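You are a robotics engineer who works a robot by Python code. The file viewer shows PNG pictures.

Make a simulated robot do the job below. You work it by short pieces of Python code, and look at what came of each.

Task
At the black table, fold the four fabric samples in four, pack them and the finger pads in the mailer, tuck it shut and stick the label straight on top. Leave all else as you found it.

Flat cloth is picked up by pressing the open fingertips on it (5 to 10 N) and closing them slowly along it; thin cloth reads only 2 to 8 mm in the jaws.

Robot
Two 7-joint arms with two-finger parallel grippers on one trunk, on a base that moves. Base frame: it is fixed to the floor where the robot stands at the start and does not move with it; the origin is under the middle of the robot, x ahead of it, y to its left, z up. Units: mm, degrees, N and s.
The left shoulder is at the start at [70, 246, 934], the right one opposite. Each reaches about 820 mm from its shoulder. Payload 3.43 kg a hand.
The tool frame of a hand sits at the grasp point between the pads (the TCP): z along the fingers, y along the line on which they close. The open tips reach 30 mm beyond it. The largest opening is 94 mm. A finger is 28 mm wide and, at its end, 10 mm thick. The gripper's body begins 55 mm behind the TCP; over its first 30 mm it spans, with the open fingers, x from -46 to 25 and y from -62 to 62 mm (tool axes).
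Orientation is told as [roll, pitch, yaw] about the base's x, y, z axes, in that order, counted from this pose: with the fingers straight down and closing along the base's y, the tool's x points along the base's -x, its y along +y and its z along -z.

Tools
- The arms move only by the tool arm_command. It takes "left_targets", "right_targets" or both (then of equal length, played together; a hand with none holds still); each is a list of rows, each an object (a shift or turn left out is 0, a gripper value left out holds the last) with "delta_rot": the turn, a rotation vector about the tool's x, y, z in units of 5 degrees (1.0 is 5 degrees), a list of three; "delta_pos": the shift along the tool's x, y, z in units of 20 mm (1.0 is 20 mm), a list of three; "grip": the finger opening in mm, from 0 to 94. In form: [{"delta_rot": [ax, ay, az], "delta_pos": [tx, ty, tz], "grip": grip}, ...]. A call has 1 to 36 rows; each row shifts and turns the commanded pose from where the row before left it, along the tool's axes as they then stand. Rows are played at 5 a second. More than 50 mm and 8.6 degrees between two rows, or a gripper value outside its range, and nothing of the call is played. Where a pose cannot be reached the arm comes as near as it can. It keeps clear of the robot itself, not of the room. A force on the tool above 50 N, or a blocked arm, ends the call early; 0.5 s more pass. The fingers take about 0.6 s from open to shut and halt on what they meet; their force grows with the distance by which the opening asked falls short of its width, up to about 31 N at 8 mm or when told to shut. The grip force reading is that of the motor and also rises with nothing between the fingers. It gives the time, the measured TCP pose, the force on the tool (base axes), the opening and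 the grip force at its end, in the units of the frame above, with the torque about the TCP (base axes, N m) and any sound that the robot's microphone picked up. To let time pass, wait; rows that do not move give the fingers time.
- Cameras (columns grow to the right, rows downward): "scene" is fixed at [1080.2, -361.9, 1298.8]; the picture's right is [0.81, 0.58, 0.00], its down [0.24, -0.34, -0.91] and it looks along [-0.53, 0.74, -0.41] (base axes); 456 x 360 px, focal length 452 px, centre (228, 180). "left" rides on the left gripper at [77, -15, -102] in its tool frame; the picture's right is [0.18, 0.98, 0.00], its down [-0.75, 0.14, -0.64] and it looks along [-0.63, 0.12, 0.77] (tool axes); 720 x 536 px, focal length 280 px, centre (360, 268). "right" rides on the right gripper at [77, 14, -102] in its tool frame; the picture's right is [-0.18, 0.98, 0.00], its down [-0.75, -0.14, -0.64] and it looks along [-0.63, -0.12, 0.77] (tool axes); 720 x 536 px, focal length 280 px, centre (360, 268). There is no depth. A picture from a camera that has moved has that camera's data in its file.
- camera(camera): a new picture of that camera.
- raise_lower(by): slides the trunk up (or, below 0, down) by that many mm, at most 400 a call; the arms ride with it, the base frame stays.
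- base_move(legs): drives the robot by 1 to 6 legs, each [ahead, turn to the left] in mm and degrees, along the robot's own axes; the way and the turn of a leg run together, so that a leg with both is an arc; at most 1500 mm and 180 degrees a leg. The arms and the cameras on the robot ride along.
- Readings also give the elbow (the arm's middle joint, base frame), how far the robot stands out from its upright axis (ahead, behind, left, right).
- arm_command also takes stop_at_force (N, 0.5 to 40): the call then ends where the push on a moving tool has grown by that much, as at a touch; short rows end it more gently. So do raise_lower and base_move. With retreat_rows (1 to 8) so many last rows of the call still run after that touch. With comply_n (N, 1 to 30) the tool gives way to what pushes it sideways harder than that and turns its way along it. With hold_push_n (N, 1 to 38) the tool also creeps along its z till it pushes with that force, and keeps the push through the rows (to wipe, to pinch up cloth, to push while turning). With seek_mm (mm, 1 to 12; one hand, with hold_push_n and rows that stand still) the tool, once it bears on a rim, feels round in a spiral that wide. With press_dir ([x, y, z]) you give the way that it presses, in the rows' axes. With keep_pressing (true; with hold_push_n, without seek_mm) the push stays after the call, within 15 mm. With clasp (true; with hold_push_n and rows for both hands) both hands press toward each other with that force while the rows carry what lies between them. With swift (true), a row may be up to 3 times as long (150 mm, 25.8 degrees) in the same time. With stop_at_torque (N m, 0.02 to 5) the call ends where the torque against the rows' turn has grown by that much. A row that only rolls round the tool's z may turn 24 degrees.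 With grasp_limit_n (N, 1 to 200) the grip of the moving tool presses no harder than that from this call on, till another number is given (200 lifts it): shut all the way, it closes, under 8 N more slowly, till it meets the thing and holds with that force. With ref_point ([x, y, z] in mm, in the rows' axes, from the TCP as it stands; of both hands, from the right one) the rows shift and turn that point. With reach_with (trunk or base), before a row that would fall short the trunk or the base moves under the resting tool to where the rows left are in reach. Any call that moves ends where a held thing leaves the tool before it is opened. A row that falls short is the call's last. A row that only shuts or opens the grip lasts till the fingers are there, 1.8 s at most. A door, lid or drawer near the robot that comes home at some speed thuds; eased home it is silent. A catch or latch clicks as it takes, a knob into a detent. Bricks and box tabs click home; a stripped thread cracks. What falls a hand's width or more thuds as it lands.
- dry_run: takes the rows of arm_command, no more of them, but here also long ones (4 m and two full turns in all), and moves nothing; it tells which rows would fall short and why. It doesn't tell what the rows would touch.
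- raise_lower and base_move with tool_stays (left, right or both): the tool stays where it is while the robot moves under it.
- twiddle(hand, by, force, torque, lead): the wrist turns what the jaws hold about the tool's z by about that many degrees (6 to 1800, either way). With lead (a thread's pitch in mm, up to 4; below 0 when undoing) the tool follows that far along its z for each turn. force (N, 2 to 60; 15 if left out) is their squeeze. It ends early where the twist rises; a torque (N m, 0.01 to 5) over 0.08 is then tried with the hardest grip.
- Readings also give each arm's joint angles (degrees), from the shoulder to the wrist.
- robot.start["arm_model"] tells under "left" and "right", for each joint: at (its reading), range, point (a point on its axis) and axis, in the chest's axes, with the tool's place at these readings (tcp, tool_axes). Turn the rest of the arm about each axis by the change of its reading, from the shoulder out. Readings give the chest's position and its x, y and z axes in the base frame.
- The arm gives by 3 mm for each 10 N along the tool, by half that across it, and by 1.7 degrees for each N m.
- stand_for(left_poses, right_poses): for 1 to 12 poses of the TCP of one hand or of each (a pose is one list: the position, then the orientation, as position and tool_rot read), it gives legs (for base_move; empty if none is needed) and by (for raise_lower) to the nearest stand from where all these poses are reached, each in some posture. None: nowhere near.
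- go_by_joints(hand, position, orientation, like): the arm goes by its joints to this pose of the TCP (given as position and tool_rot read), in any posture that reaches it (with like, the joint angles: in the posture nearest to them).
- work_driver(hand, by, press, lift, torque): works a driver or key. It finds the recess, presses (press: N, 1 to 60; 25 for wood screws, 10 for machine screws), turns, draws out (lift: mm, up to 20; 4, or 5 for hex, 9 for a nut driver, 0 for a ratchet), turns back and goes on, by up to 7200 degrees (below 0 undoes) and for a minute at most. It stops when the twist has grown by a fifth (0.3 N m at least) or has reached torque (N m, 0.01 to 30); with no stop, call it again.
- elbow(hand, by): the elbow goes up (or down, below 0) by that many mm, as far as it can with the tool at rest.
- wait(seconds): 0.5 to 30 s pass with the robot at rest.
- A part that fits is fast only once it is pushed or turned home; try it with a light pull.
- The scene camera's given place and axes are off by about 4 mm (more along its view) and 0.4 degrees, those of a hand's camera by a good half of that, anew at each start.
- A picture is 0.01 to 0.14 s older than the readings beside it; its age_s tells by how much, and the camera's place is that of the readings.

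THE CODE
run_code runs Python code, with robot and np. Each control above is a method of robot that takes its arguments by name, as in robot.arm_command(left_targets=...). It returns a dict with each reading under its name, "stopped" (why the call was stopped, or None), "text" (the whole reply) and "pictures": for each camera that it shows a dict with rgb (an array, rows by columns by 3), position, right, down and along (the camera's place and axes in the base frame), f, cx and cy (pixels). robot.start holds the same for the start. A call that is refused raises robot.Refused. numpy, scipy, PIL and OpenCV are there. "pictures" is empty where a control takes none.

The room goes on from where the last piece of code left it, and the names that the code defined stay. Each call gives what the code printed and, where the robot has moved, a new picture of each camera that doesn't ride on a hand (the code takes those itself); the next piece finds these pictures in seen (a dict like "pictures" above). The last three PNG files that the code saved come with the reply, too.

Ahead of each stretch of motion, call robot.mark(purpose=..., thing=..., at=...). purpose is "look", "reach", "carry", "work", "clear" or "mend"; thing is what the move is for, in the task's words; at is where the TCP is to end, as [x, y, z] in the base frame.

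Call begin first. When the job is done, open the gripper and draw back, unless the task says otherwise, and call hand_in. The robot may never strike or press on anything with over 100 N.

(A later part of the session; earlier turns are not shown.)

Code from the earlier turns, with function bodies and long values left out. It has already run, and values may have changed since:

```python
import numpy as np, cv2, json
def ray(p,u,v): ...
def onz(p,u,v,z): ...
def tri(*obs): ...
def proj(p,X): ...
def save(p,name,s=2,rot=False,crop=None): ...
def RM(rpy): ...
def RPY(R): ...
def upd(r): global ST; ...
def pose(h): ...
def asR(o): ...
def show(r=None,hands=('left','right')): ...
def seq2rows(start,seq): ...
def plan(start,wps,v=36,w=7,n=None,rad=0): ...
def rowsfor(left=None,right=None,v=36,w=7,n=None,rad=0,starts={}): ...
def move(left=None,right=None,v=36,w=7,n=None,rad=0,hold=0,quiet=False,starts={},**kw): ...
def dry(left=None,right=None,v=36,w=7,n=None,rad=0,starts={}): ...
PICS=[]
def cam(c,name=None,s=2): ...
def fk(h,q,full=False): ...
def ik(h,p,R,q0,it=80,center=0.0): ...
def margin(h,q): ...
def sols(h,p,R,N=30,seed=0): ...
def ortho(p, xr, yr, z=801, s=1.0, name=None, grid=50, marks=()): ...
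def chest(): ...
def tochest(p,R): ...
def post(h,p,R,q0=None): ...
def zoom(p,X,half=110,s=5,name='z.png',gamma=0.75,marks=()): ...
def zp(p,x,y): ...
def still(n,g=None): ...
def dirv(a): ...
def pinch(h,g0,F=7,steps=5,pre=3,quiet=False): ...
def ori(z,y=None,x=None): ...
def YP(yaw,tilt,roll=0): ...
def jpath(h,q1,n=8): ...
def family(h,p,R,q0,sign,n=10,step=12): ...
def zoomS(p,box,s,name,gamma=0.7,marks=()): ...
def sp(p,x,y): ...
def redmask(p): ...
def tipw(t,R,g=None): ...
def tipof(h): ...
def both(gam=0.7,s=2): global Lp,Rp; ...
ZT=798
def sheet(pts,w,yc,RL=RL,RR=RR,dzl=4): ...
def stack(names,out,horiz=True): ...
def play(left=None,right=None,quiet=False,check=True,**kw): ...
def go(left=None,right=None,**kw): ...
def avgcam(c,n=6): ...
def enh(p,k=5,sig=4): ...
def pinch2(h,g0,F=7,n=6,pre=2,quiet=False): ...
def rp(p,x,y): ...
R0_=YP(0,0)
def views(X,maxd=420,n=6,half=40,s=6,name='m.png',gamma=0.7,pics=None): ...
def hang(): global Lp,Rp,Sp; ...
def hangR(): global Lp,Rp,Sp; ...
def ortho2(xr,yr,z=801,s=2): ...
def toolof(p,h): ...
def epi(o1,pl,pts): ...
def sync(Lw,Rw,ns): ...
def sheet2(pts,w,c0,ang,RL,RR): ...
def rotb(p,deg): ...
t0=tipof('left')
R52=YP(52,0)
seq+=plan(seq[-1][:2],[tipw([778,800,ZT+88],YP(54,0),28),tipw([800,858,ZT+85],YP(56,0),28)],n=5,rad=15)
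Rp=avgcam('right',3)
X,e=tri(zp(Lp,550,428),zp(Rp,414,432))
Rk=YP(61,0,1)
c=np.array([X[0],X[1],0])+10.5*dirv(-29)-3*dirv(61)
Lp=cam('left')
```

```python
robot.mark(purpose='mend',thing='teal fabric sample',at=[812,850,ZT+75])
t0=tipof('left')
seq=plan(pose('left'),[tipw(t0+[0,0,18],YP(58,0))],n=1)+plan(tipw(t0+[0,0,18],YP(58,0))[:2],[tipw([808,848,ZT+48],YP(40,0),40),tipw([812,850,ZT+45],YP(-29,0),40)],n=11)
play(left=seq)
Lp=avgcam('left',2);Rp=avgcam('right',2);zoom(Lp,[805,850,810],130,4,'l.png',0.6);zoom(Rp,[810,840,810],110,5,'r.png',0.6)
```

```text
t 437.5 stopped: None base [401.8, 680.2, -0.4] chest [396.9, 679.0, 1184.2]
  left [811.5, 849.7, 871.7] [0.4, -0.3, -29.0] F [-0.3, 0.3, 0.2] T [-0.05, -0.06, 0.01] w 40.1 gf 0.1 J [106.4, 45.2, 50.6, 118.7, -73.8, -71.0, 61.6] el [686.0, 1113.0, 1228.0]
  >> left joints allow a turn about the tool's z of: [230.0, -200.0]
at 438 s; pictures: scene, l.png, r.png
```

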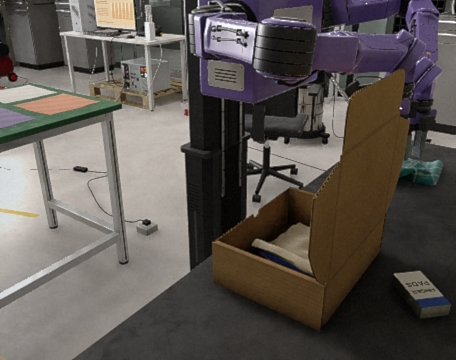

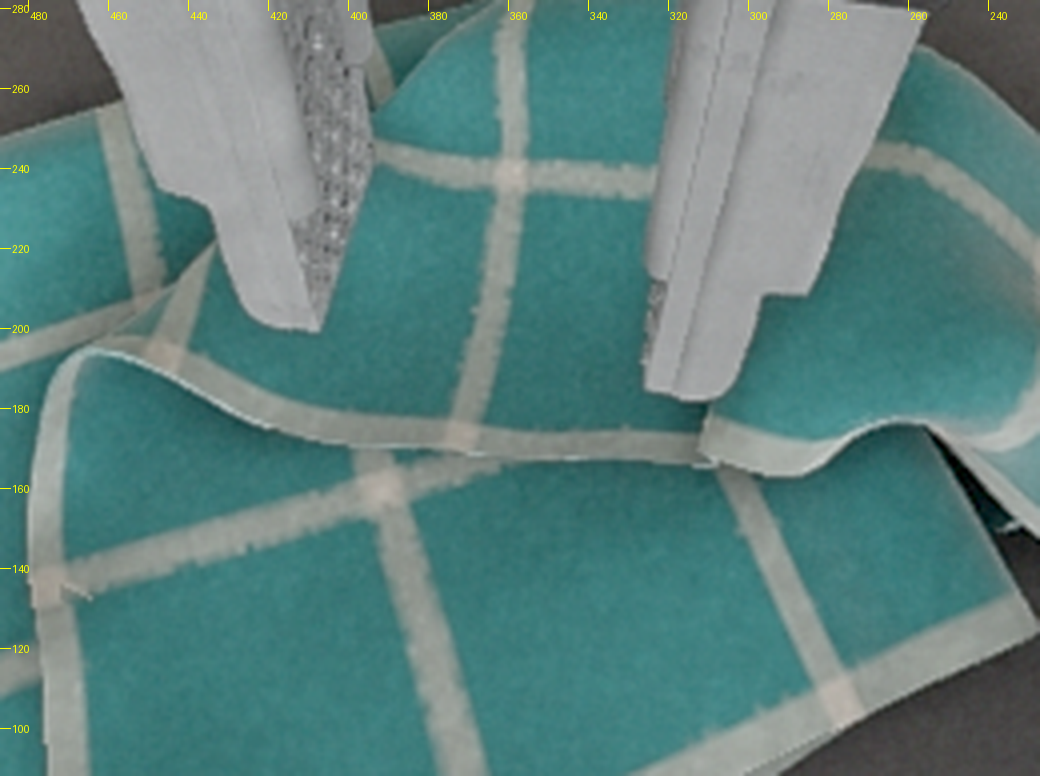

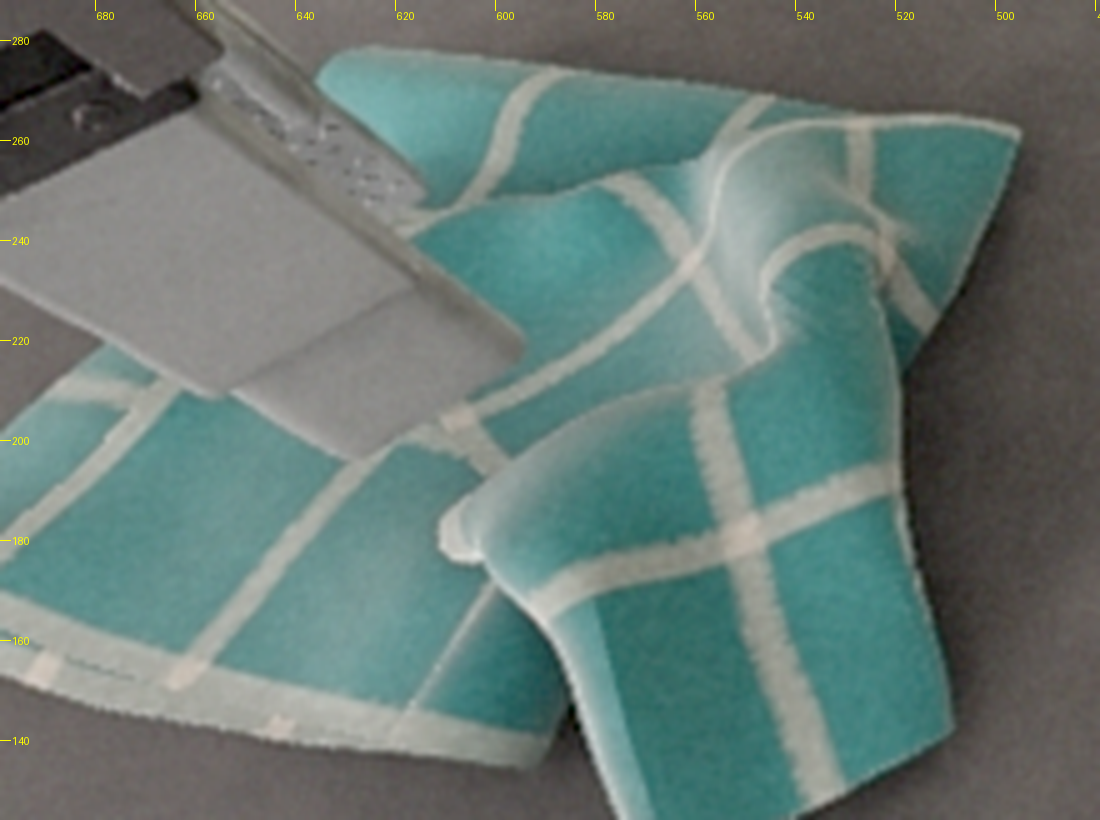

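```python
X,e=tri(zp(Lp,458,450),zp(Rp,445,420));print(X,e); X2,e=tri(zp(Lp,510,175),zp(Rp,690,262));print(X2,e)
print(tri(zp(Lp,703,462),zp(Rp,445,520)))
dd=(X2-X)[:2];ang=np.degrees(np.arctan2(dd[1],dd[0]));print(ang)
Rk=YP(ang,0);c=np.array([X[0],X[1],0])+15.5*dirv(ang)+2*dirv(ang+90);print(c)
robot.mark(purpose='mend',thing='teal fabric sample',at=[c[0],c[1],834])
go(left=[tipw(c+[0,0,ZT+8],Rk,40)],v=16,quiet=True)
Lp=cam('left');zoom(Lp,tipof('left'),90,4,'a.png',0.6)
r=pinch2('left',40,F=7,n=7)
Lp=cam('left');zoom(Lp,tipof('left'),90,4,'b.png',0.6);stack(['a.png','b.png'],'l.png')
```

```text
[802.6 861.6 805.8] [2.0, 2.0]
[846.2 838.6 807.5] [1.5, 1.5]
(array([783.7, 831.1, 820.3]), [0.9, 0.9])
-27.833467996486686
[817.2 856.1   0. ]
t 442.6 stopped: None base [401.8, 680.2, -0.4] chest [396.5, 678.9, 1186.7]
  left [817.2, 856.2, 832.6] [-0.3, 0.2, -28.0] F [-0.7, 0.7, 6.7] T [-0.03, 0.0, 0.02] w 2.0 gf 31.2 J [99.9, 43.9, 50.4, 113.6, -78.2, -67.1, 59.7] el [693.0, 1108.0, 1207.0]
  >> left joints allow a turn about the tool's z of: [230.0, -210.0]
at 443 s; pictures: scene, l.png
```

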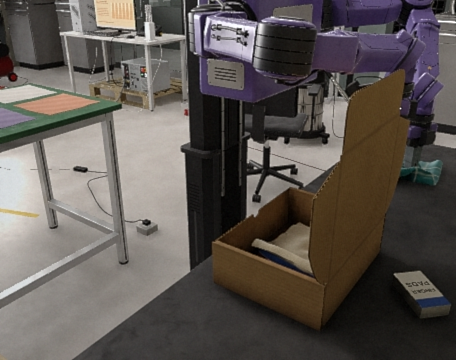

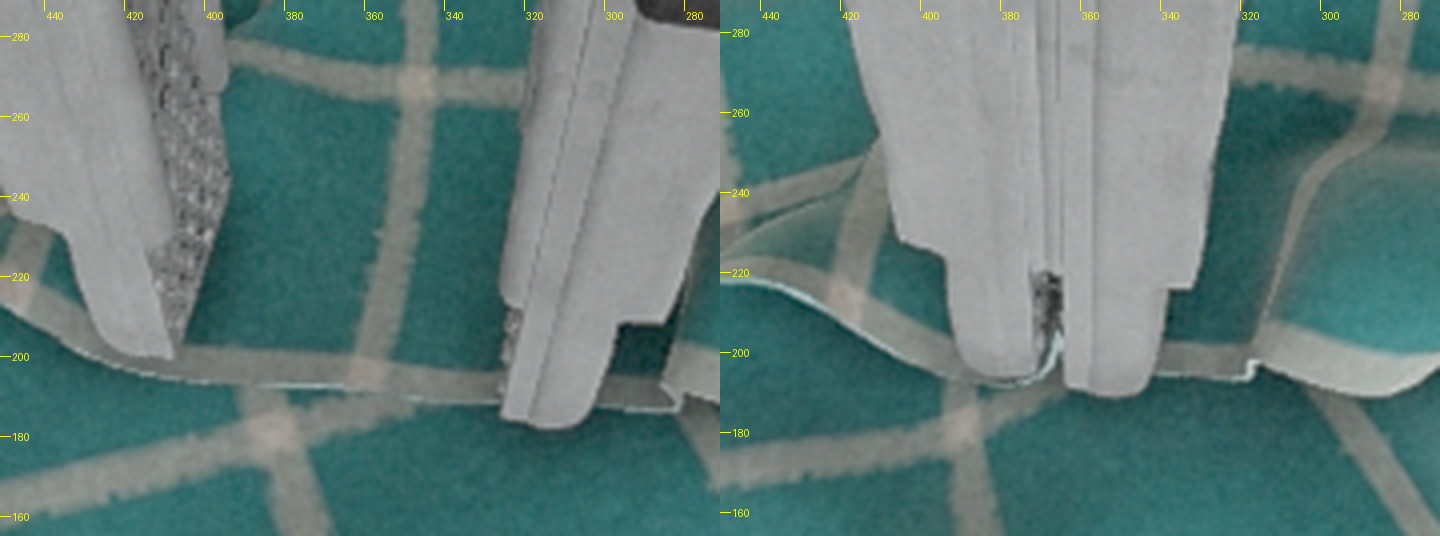

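```python
robot.mark(purpose='mend',thing='teal fabric sample',at=[876,932,ZT+62])
r=go(left=[tipw([820,864,ZT+36],YP(-32,0)),tipw([846,908,ZT+48],YP(-60,0)),tipw([875,933,ZT+34],YP(-87,0))],v=14,w=6,rad=12)
Lp=avgcam('left',2);Rp=avgcam('right',2);zoom(Lp,[825,880,810],190,3,'l.png',0.6);zoom(Rp,[820,860,810],110,5,'r.png',0.6)
```

```text
t 445.6 stopped: None base [401.8, 680.2, -0.4] chest [396.9, 678.9, 1184.5]
  left [874.2, 933.3, 859.4] [0.1, 0.0, -87.0] F [-0.8, -0.5, 0.2] T [0.06, -0.12, 0.05] w 2.0 gf 30.9 J [100.0, 53.8, 55.7, 105.2, -70.4, -74.3, -16.0] el [660.0, 1143.0, 1201.0]
  >> left joints allow a turn about the tool's z of: [160.0, -280.0]
at 446 s; pictures: scene, l.png, r.png
```

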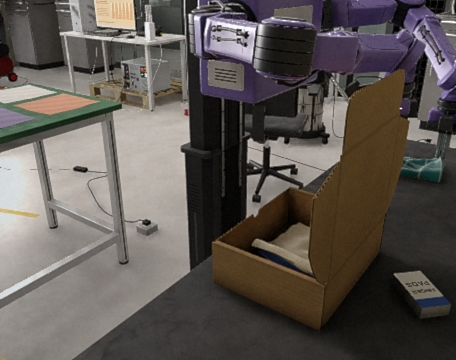

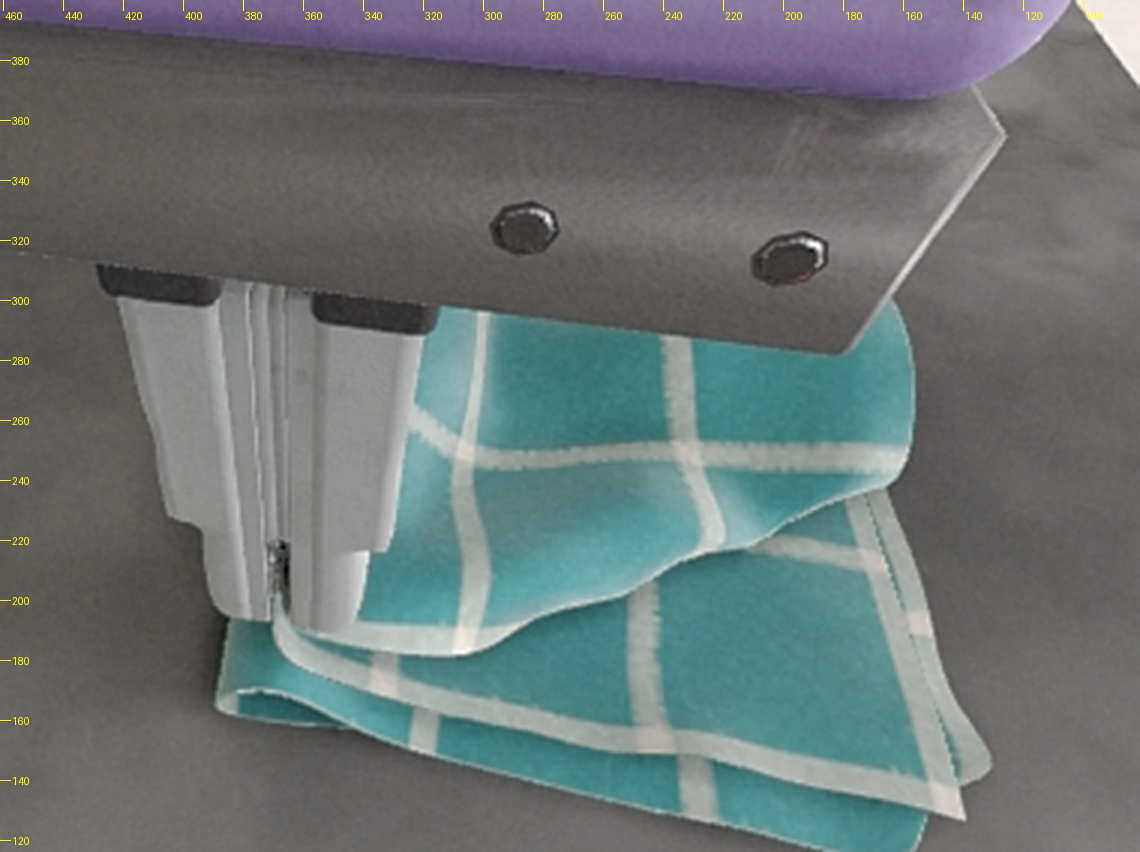

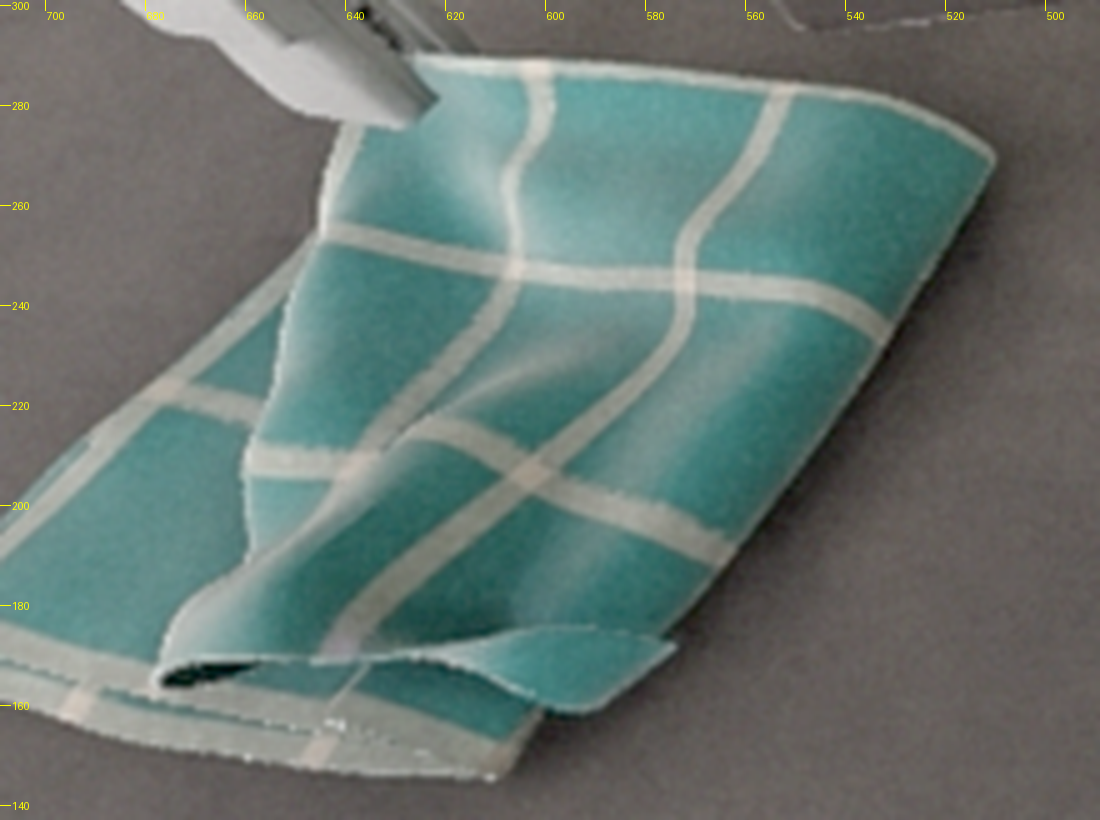

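```python
robot.mark(purpose='clear',thing='teal fabric sample',at=[870,1030,1010])
t0=tipof('left');R87=YP(-87,0)
ls=[tipw(t0+d,R87,g) for d,g in(([3,0,-6],None),([6,0,-6],10),([11,0,-2],20),([14,0,10],26),([14,4,34],28))]
ls+=plan(ls[-1][:2],[tipw([885,975,ZT+125],YP(-88,14),40),tipw([850,1015,ZT+165],YP(-90,34),40)],n=8,rad=20)
rs=[pose('right')+(None,)]*4+plan(pose('right'),[tipw([820,790,ZT+85],YP(2,0,4),36)],n=9)
play(left=ls,right=rs)
Lp=avgcam('left',2);Rp=avgcam('right',2);zoom(Lp,[820,880,810],90,6,'l.png',0.6);ortho(Rp,(720,920),(760,970),808,4,'o.png',grid=20)
```

```text
t 448.9 stopped: None base [401.8, 680.2, -0.4] chest [397.0, 678.9, 1187.6]
  left [850.2, 1031.1, 988.2] [0.2, -33.9, -89.8] F [0.8, -0.9, 1.5] T [0.24, 0.05, -0.02] w 39.8 gf 0.0 J [105.4, 84.7, 67.1, 102.6, -31.2, -87.2, -53.7] el [524.0, 1210.0, 1191.0]
  right [819.6, 788.0, 912.8] [3.9, 0.3, 2.1] F [-0.4, -0.2, -0.2] T [0.02, -0.1, 0.01] w 36.0 gf 0.1 J [86.9, 1.6, 79.5, 85.1, -64.9, -89.8, 107.8] el [755.0, 452.0, 1166.0]
  >> left joints allow a turn about the tool's z of: [120.0, -230.0]
  >> right joints allow a turn about the tool's z of: [90.0, -290.0]
at 449 s; pictures: scene, l.png, o.png
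```

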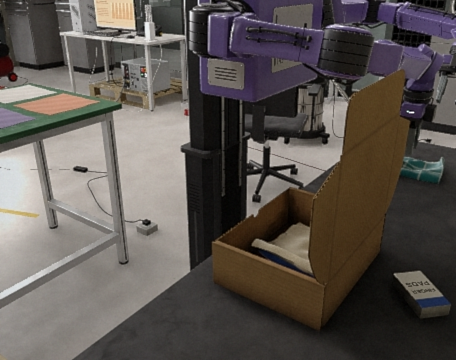

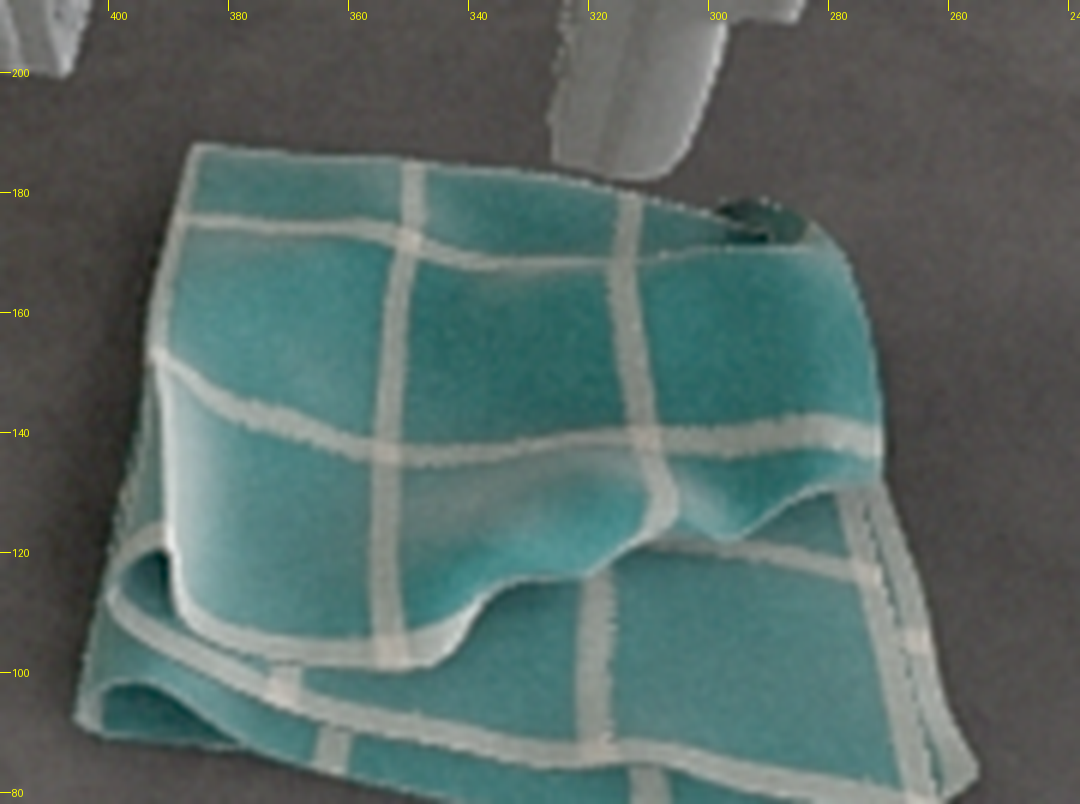

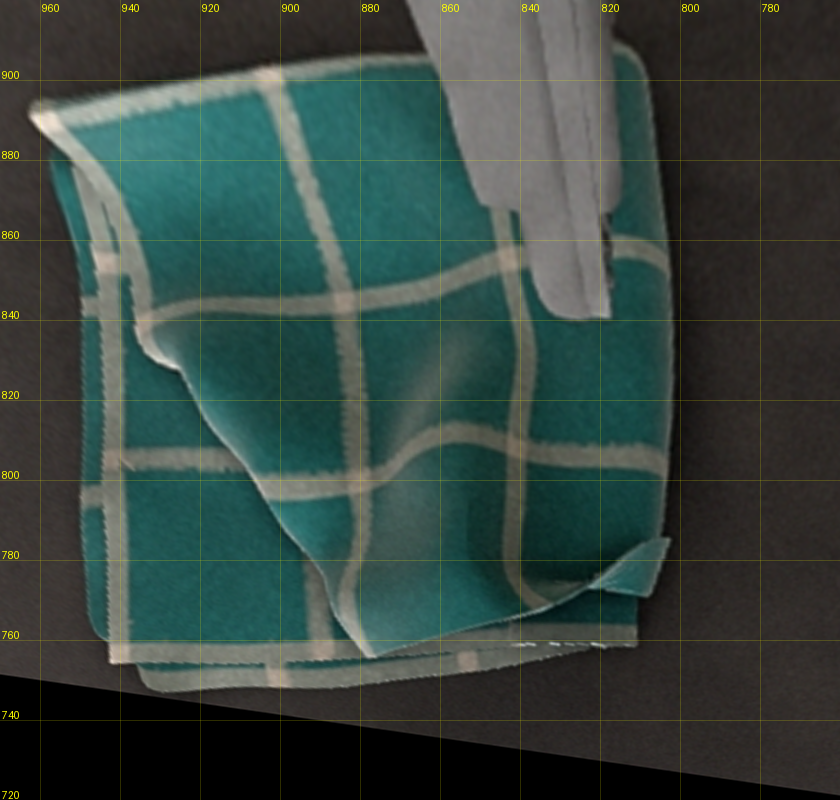

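```python
Rs=YP(0,0,5);c=np.array([827,814.5,0])
robot.mark(purpose='reach',thing='teal fabric sample',at=[827,812,ZT+36])
go(right=[tipw(c+[0,0,ZT+38],Rs,38),tipw(c+[0,0,ZT+9],Rs,38)],v=20,rad=15,quiet=True)
r=pinch2('right',38,F=6)
if r['right_width']>2.5:
    robot.mark(purpose='carry',thing='teal fabric sample',at=[815,800,1050])
    r=go(right=[tipw([826,826,860],YP(0,0,2)),tipw([824,832,930],R0_),tipw([815,795,1020],R0_)],v=28,rad=30)
Lp=cam('left');Rp=cam('right');zoom(Lp,tipof('right')-[0,0,80],130,4,'l.png',0.6);zoom(Rp,tipof('right')-[0,0,60],150,4,'r.png',0.6)
```

```text
t 458.5 stopped: None base [401.8, 680.2, -0.4] chest [396.5, 679.0, 1186.4]
  right [827.0, 812.1, 833.2] [5.2, -0.5, -0.1] F [0.3, -0.4, 6.3] T [-0.01, -0.06, 0.0] w 7.1 gf 7.0 J [77.7, -4.7, 75.8, 73.4, -74.6, -81.5, 103.8] el [744.0, 484.0, 1118.0]
  >> right joints allow a turn about the tool's z of: [70.0, -270.0]
t 460.8 stopped: None base [401.8, 680.2, -0.4] chest [397.1, 679.4, 1186.3]
  right [816.6, 795.6, 1047.1] [-0.1, 0.4, 0.3] F [0.5, 0.4, -0.2] T [-0.06, 0.03, 0.01] w 2.4 gf 30.6 J [102.0, -1.3, 86.3, 82.7, -43.4, -106.4, 116.5] el [749.0, 467.0, 1245.0]
  >> right joints allow a turn about the tool's z of: [90.0, -320.0]
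at 462 s; pictures: scene, l.png, r.png
```

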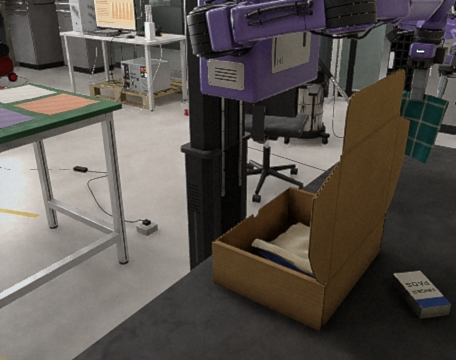

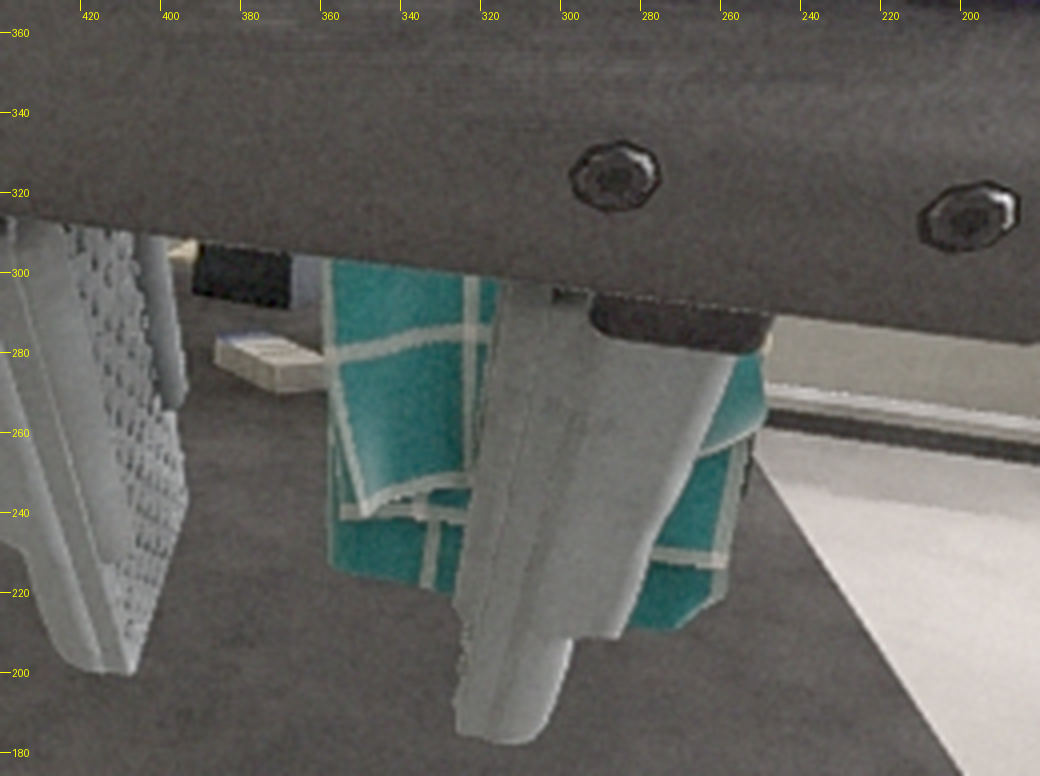

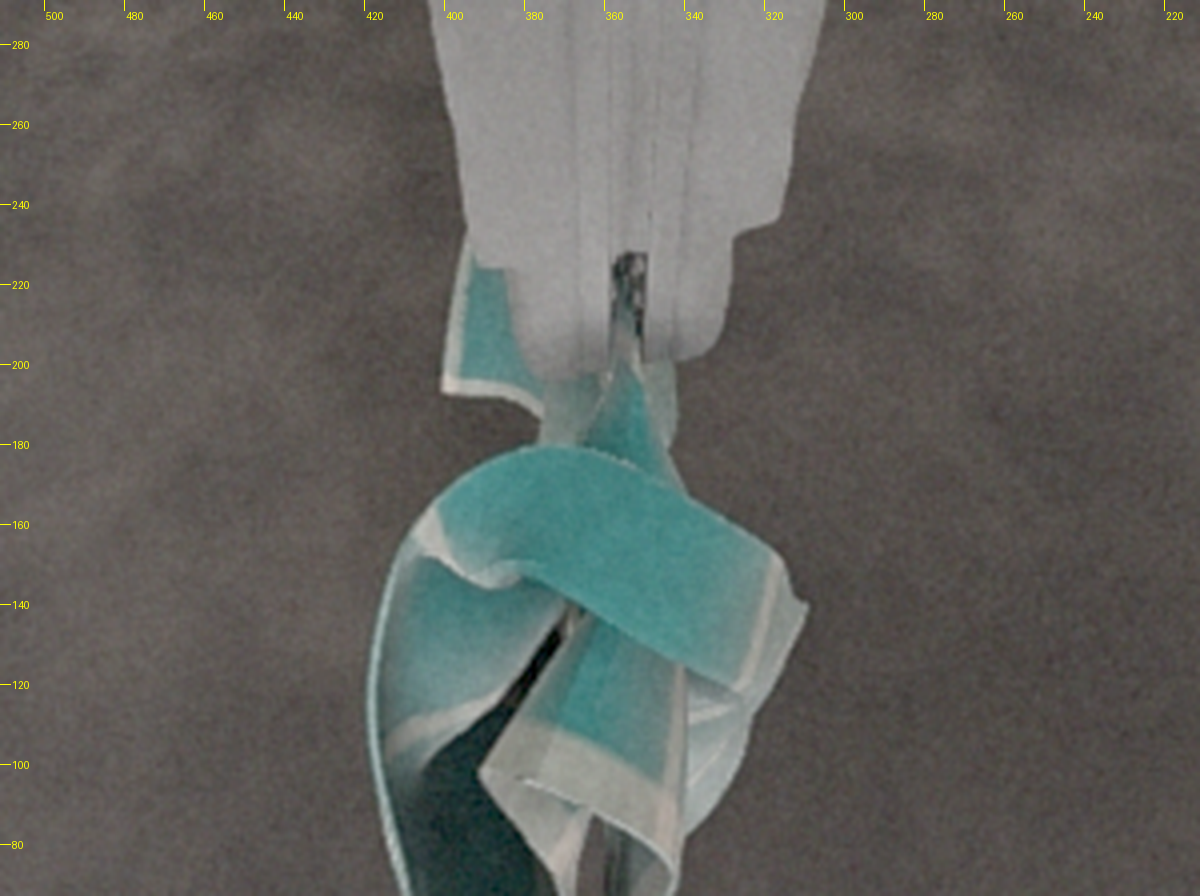

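```python
Lp=avgcam('left',3);Rp=avgcam('right',3);S=avgcam('scene',3)
zoom(Lp,tipof('right')-[0,0,105],75,7,'l.png',0.6);zoom(Rp,[750,800,950],105,5,'r.png',0.6);zoomS(S,(390,70,456,175),9,'s.png',0.6)
```

```text
at 464 s; pictures: l.png, r.png, s.png
```

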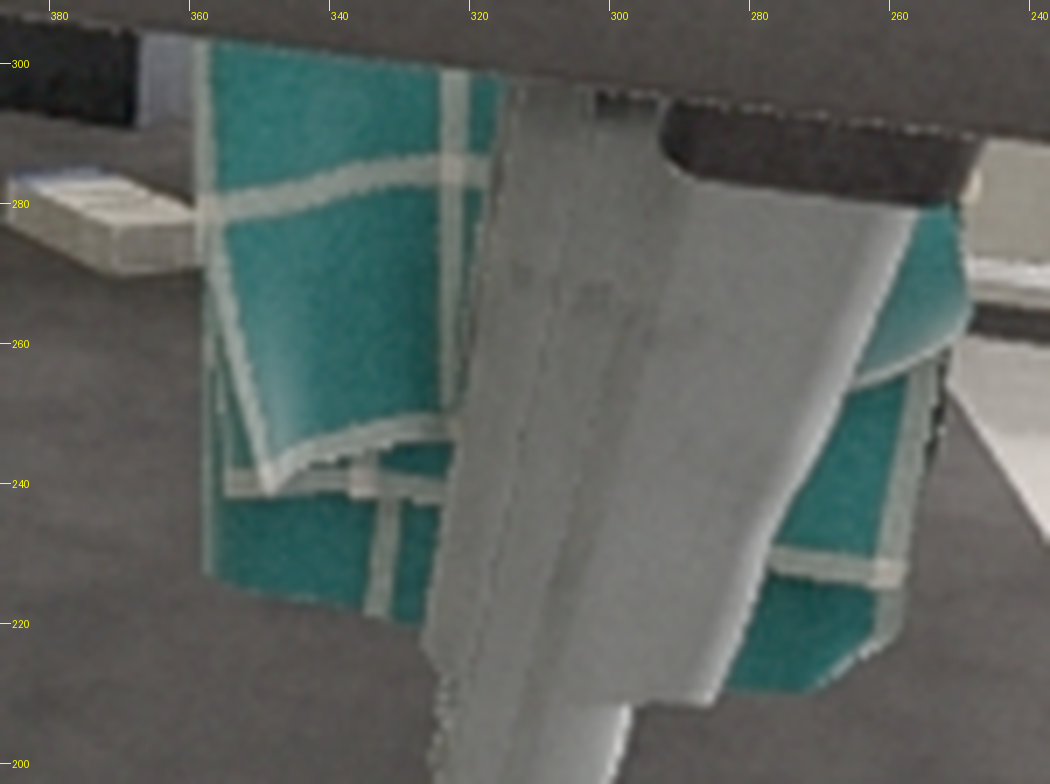

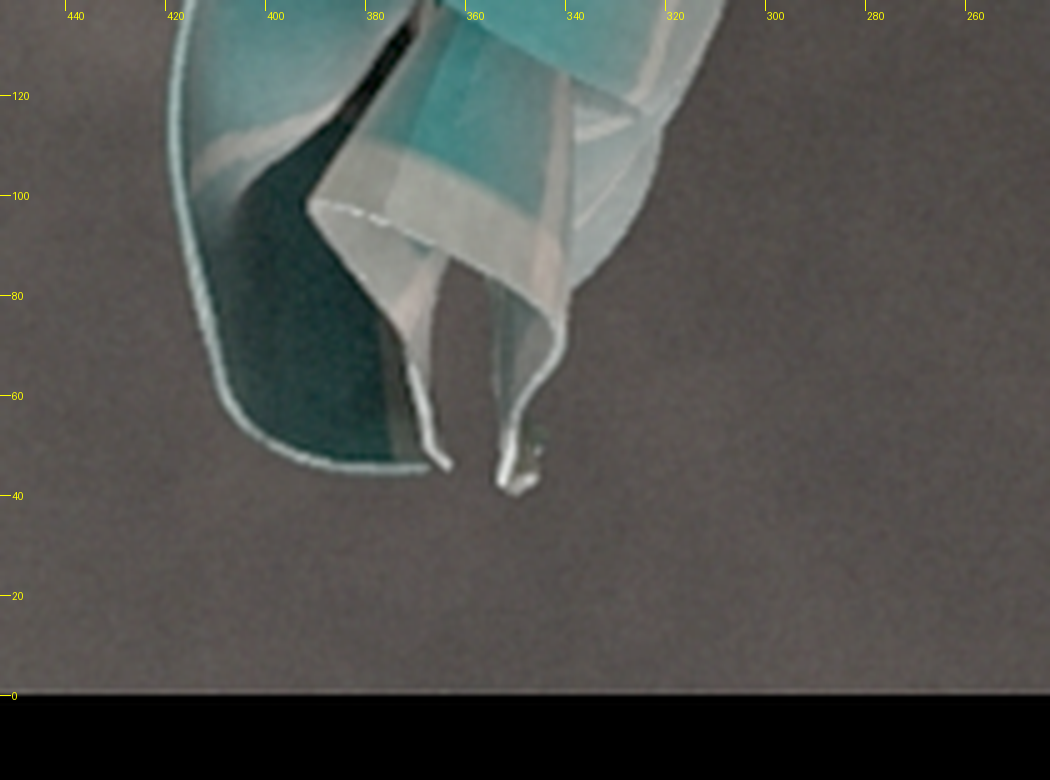

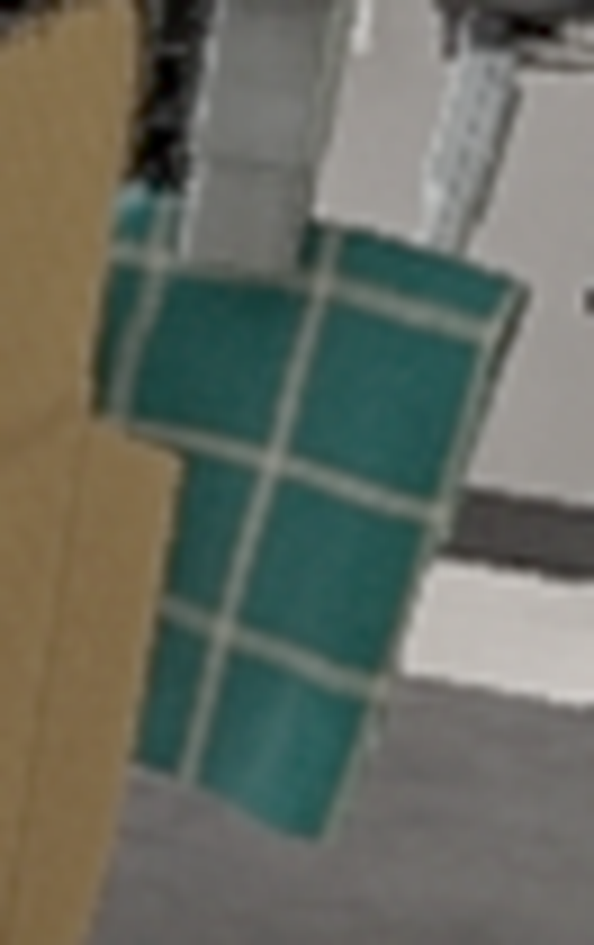

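```python
robot.mark(purpose='carry',thing='teal fabric sample',at=[783,246,886])
r=go(right=[tipw([795,650,1066],R0_),tipw([784,440,1070],R0_),tipw([783,350,1058],R0_)],v=30,rad=30,quiet=True)
Rp=cam('right');zoom(Rp,[770,330,880],200,3,'r0.png',0.6)
r=go(right=[tipw(t,R0_) for t in ([783,349,1022],[783,376,992],[783,368,964],[783,312,915],[783,258,872],[783,246,856])],v=20,rad=12)
Rp=cam('right');zoom(Rp,[770,310,845],220,3,'r.png',0.6)
```

```text
t 473.2 stopped: None base [401.8, 680.2, -0.4] chest [396.9, 679.0, 1186.5]
  right [784.3, 245.8, 886.3] [0.1, 0.1, -0.2] F [-0.2, 0.2, 0.2] T [0.0, -0.05, 0.03] w 2.4 gf 30.7 J [94.0, 92.2, 67.5, 115.3, -72.7, -87.3, 49.7] el [481.0, 142.0, 1176.0]
  >> right joints allow a turn about the tool's z of: [120.0, -220.0]
at 473 s; pictures: scene, r0.png, r.png
```

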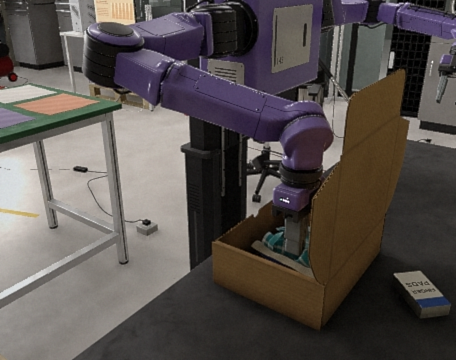

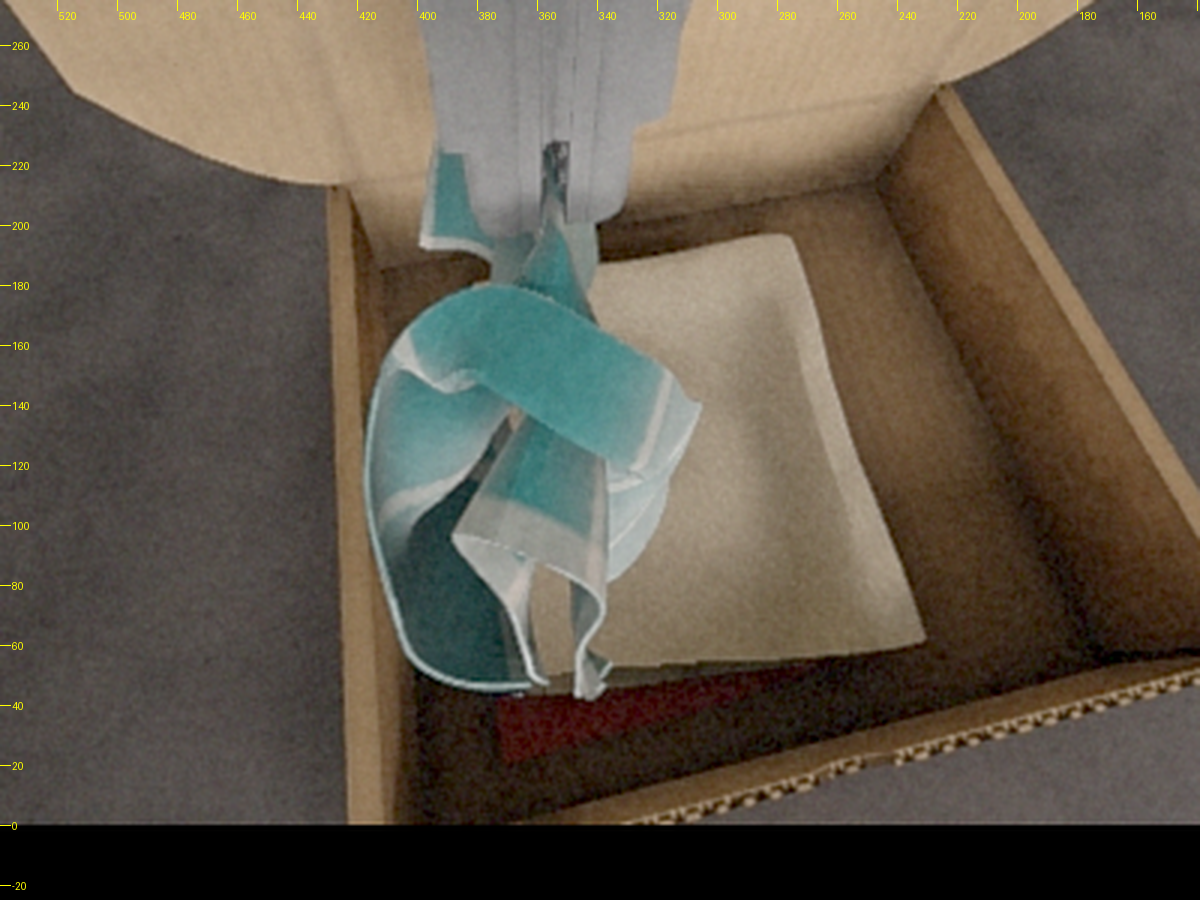

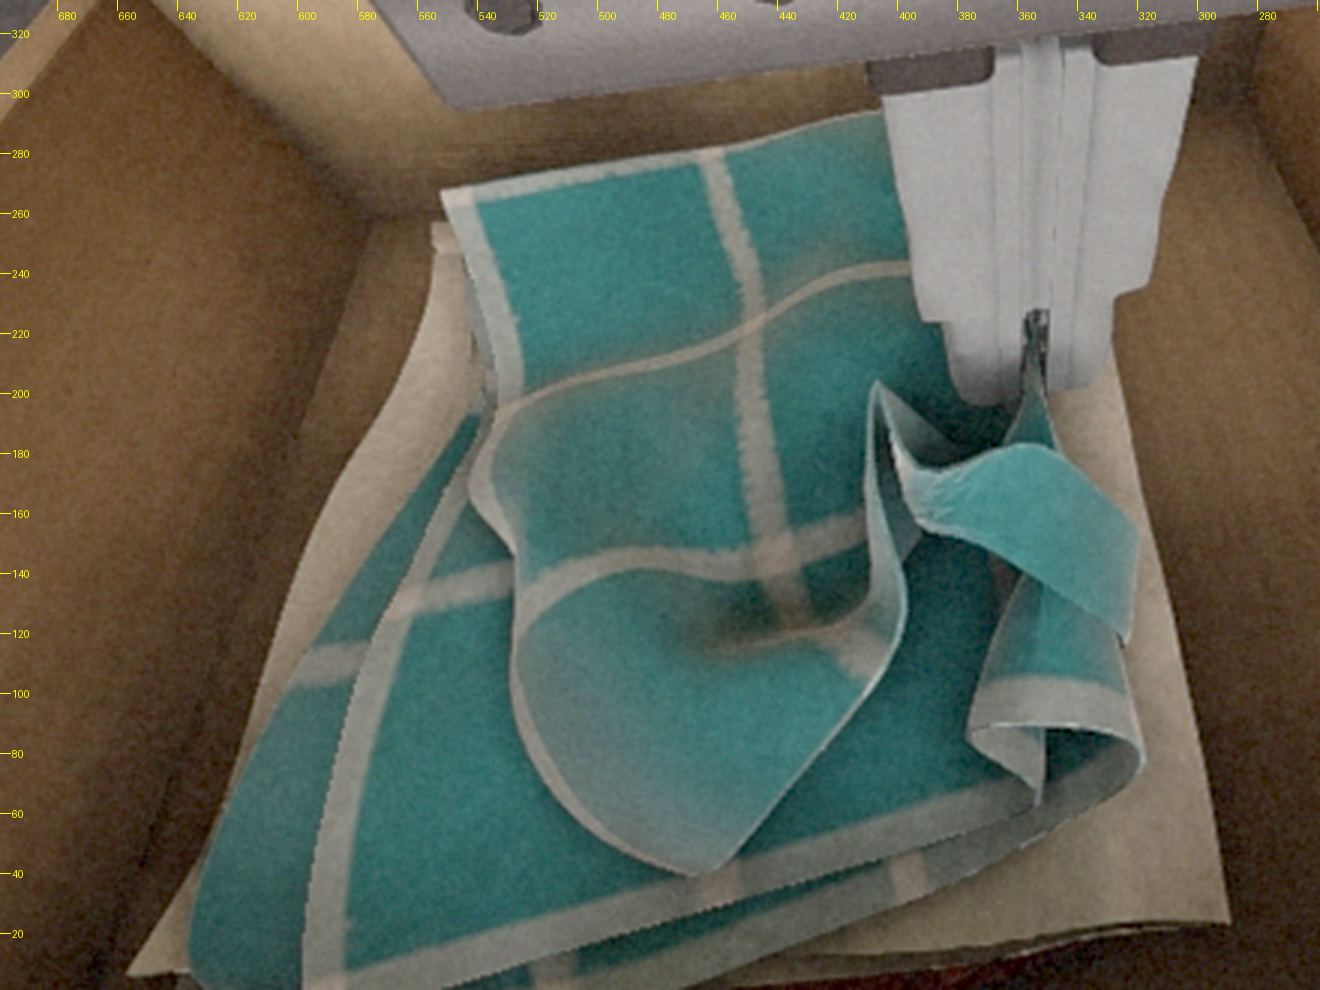

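```python
robot.mark(purpose='clear',thing='teal fabric sample',at=[772,305,990])
t0=tipof('right')
rs=[tipw(t0+d,R0_,g) for d,g in(([1,-3,0],10),([2,-8,2],20),([2,-11,12],28),([2,-11,35],28),([0,0,62],30),([-4,22,88],30),([-9,45,100],30),([-12,60,104],30))]
play(right=rs)
Rp=avgcam('right',3);zoom(Rp,[770,310,845],170,4,'r.png',0.6);S=avgcam('scene',4);zoomS(S,(235,200,325,290),10,'s.png',0.6)
ortho(Rp,(670,890),(200,420),850,4,'o.png',grid=20)
```

```text
t 475.3 stopped: None base [401.8, 680.2, -0.4] chest [397.0, 679.2, 1186.5]
  right [771.6, 306.1, 990.4] [-0.3, -0.3, 0.2] F [0.2, -0.2, -0.3] T [0.02, -0.01, 0.01] w 30.6 gf 0.0 J [102.4, 93.2, 76.7, 127.9, -56.4, -109.0, 69.4] el [478.0, 142.0, 1183.0]
  >> right joints allow a turn about the tool's z of: [100.0, -240.0]
at 475 s; pictures: scene, r.png, s.png, o.png
```

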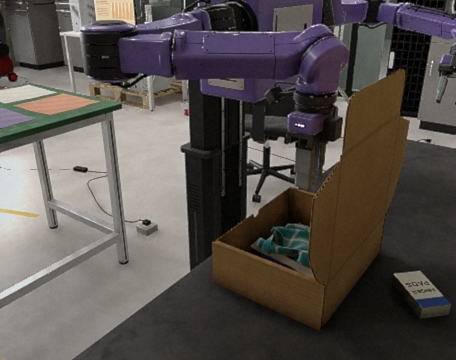

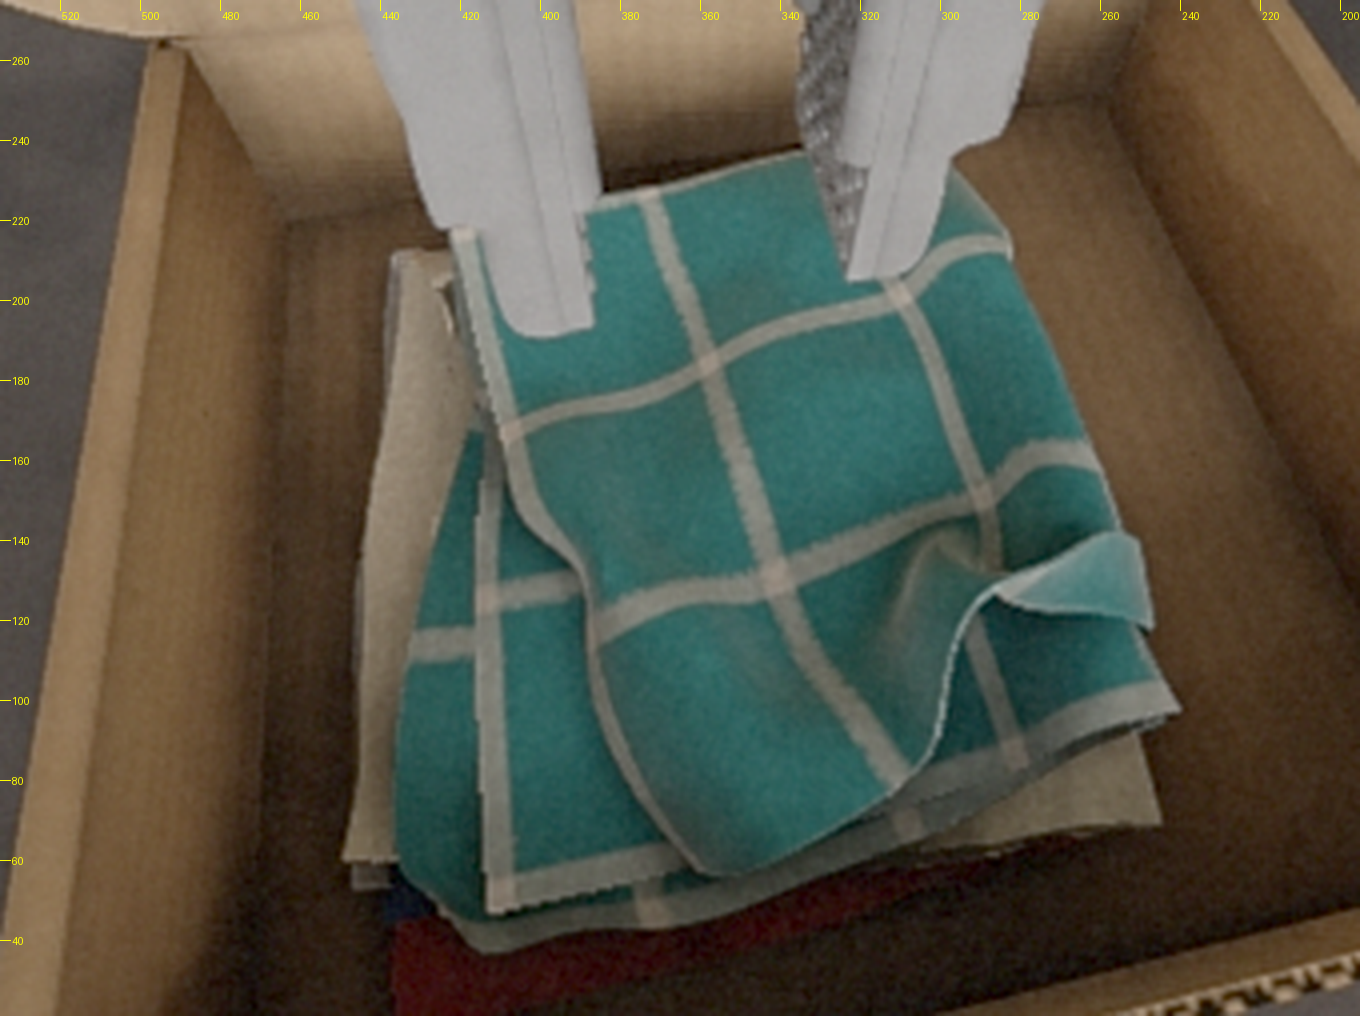

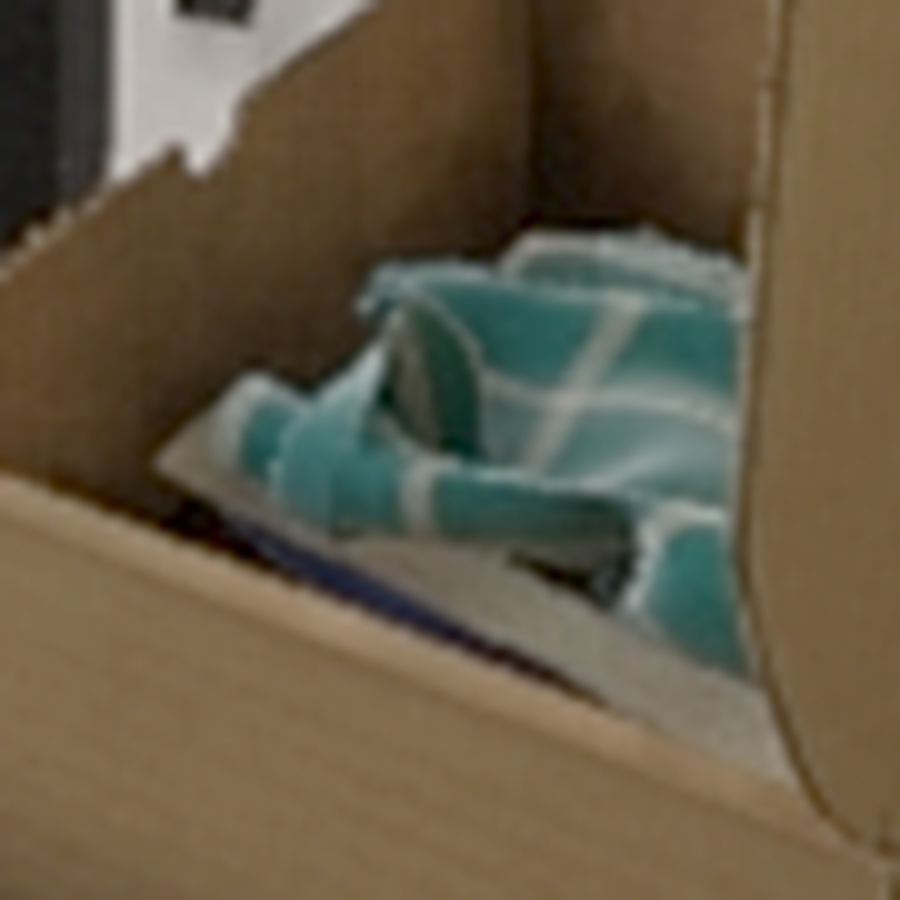

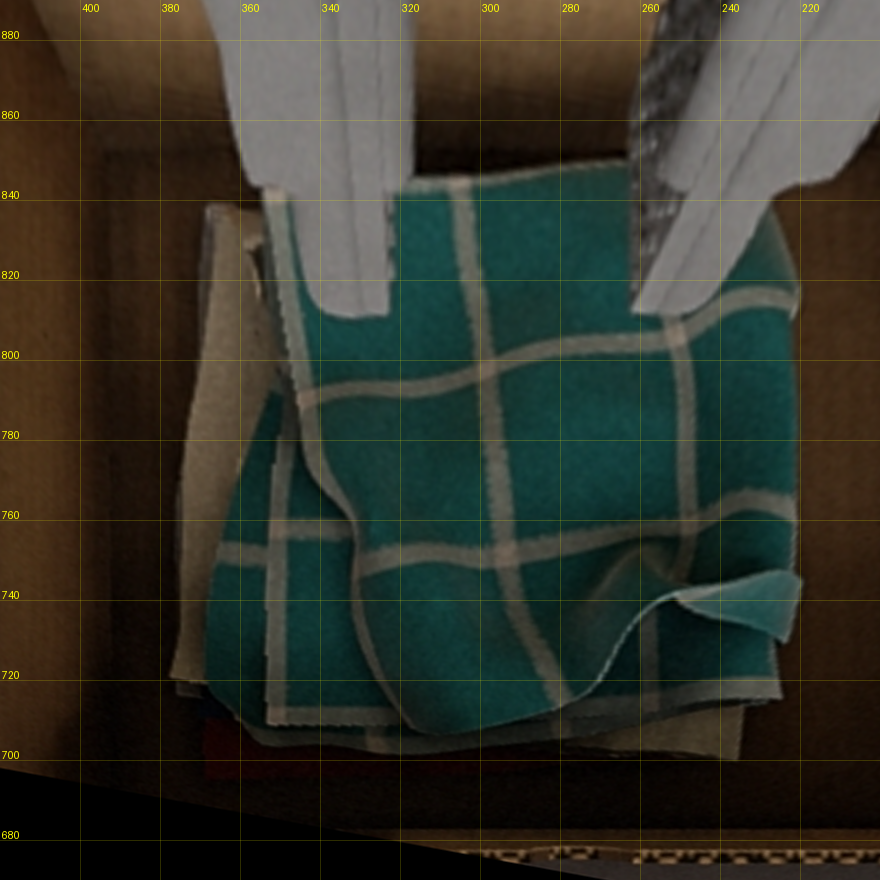

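```python
q=PICS[-1];print(q['id'],q['position'],q['zb'])
for n,(a_,b_) in dict(tip=((712,875),(700,875)),r248=((598,630),(520,625)),c=((778,578),(775,555)),L3=((487,912),(303,985)),L3s=((480,595),(395,603)),n245=((905,778),(885,672)),e199=((505,432),(503,410))).items():
    print(n,tri(zp(Rp,*a_),zp(q,*b_)))
print(tri(zp(Rp,712,875),sp(S,375,275)),tri(zp(Rp,487,912),sp(S,520,240)),tri(zp(Rp,990,590),sp(S,400,310)))
```

```text
222 [707.5 260.1 987.7] ((259, 1, 699, 331), 3)
tip (array([715. , 313.9, 800.2]), [5.1, 5.1])
r248 (array([751.2, 329.7, 845.6]), [1.7, 1.7])
c (array([754.9, 291.9, 843. ]), [2.0, 2.0])
L3 (array([713.2, 356. , 832.9]), [2.9, 2.9])
L3s (array([762. , 353.3, 839.2]), [0.2, 0.2])
n245 (array([722.8, 276.7, 863.6]), [10.1, 10.1])
e199 (array([797.9, 346.4, 832.6]), [0.4, 0.4])
(array([705.2, 313.9, 848.8]), [2.4, 2.4]) (array([710.9, 355.7, 839.1]), [1.1, 1.1]) (array([736.8, 260.7, 877.8]), [0.8, 0.8])
at 475 s; pictures: none, as the robot has not moved
```

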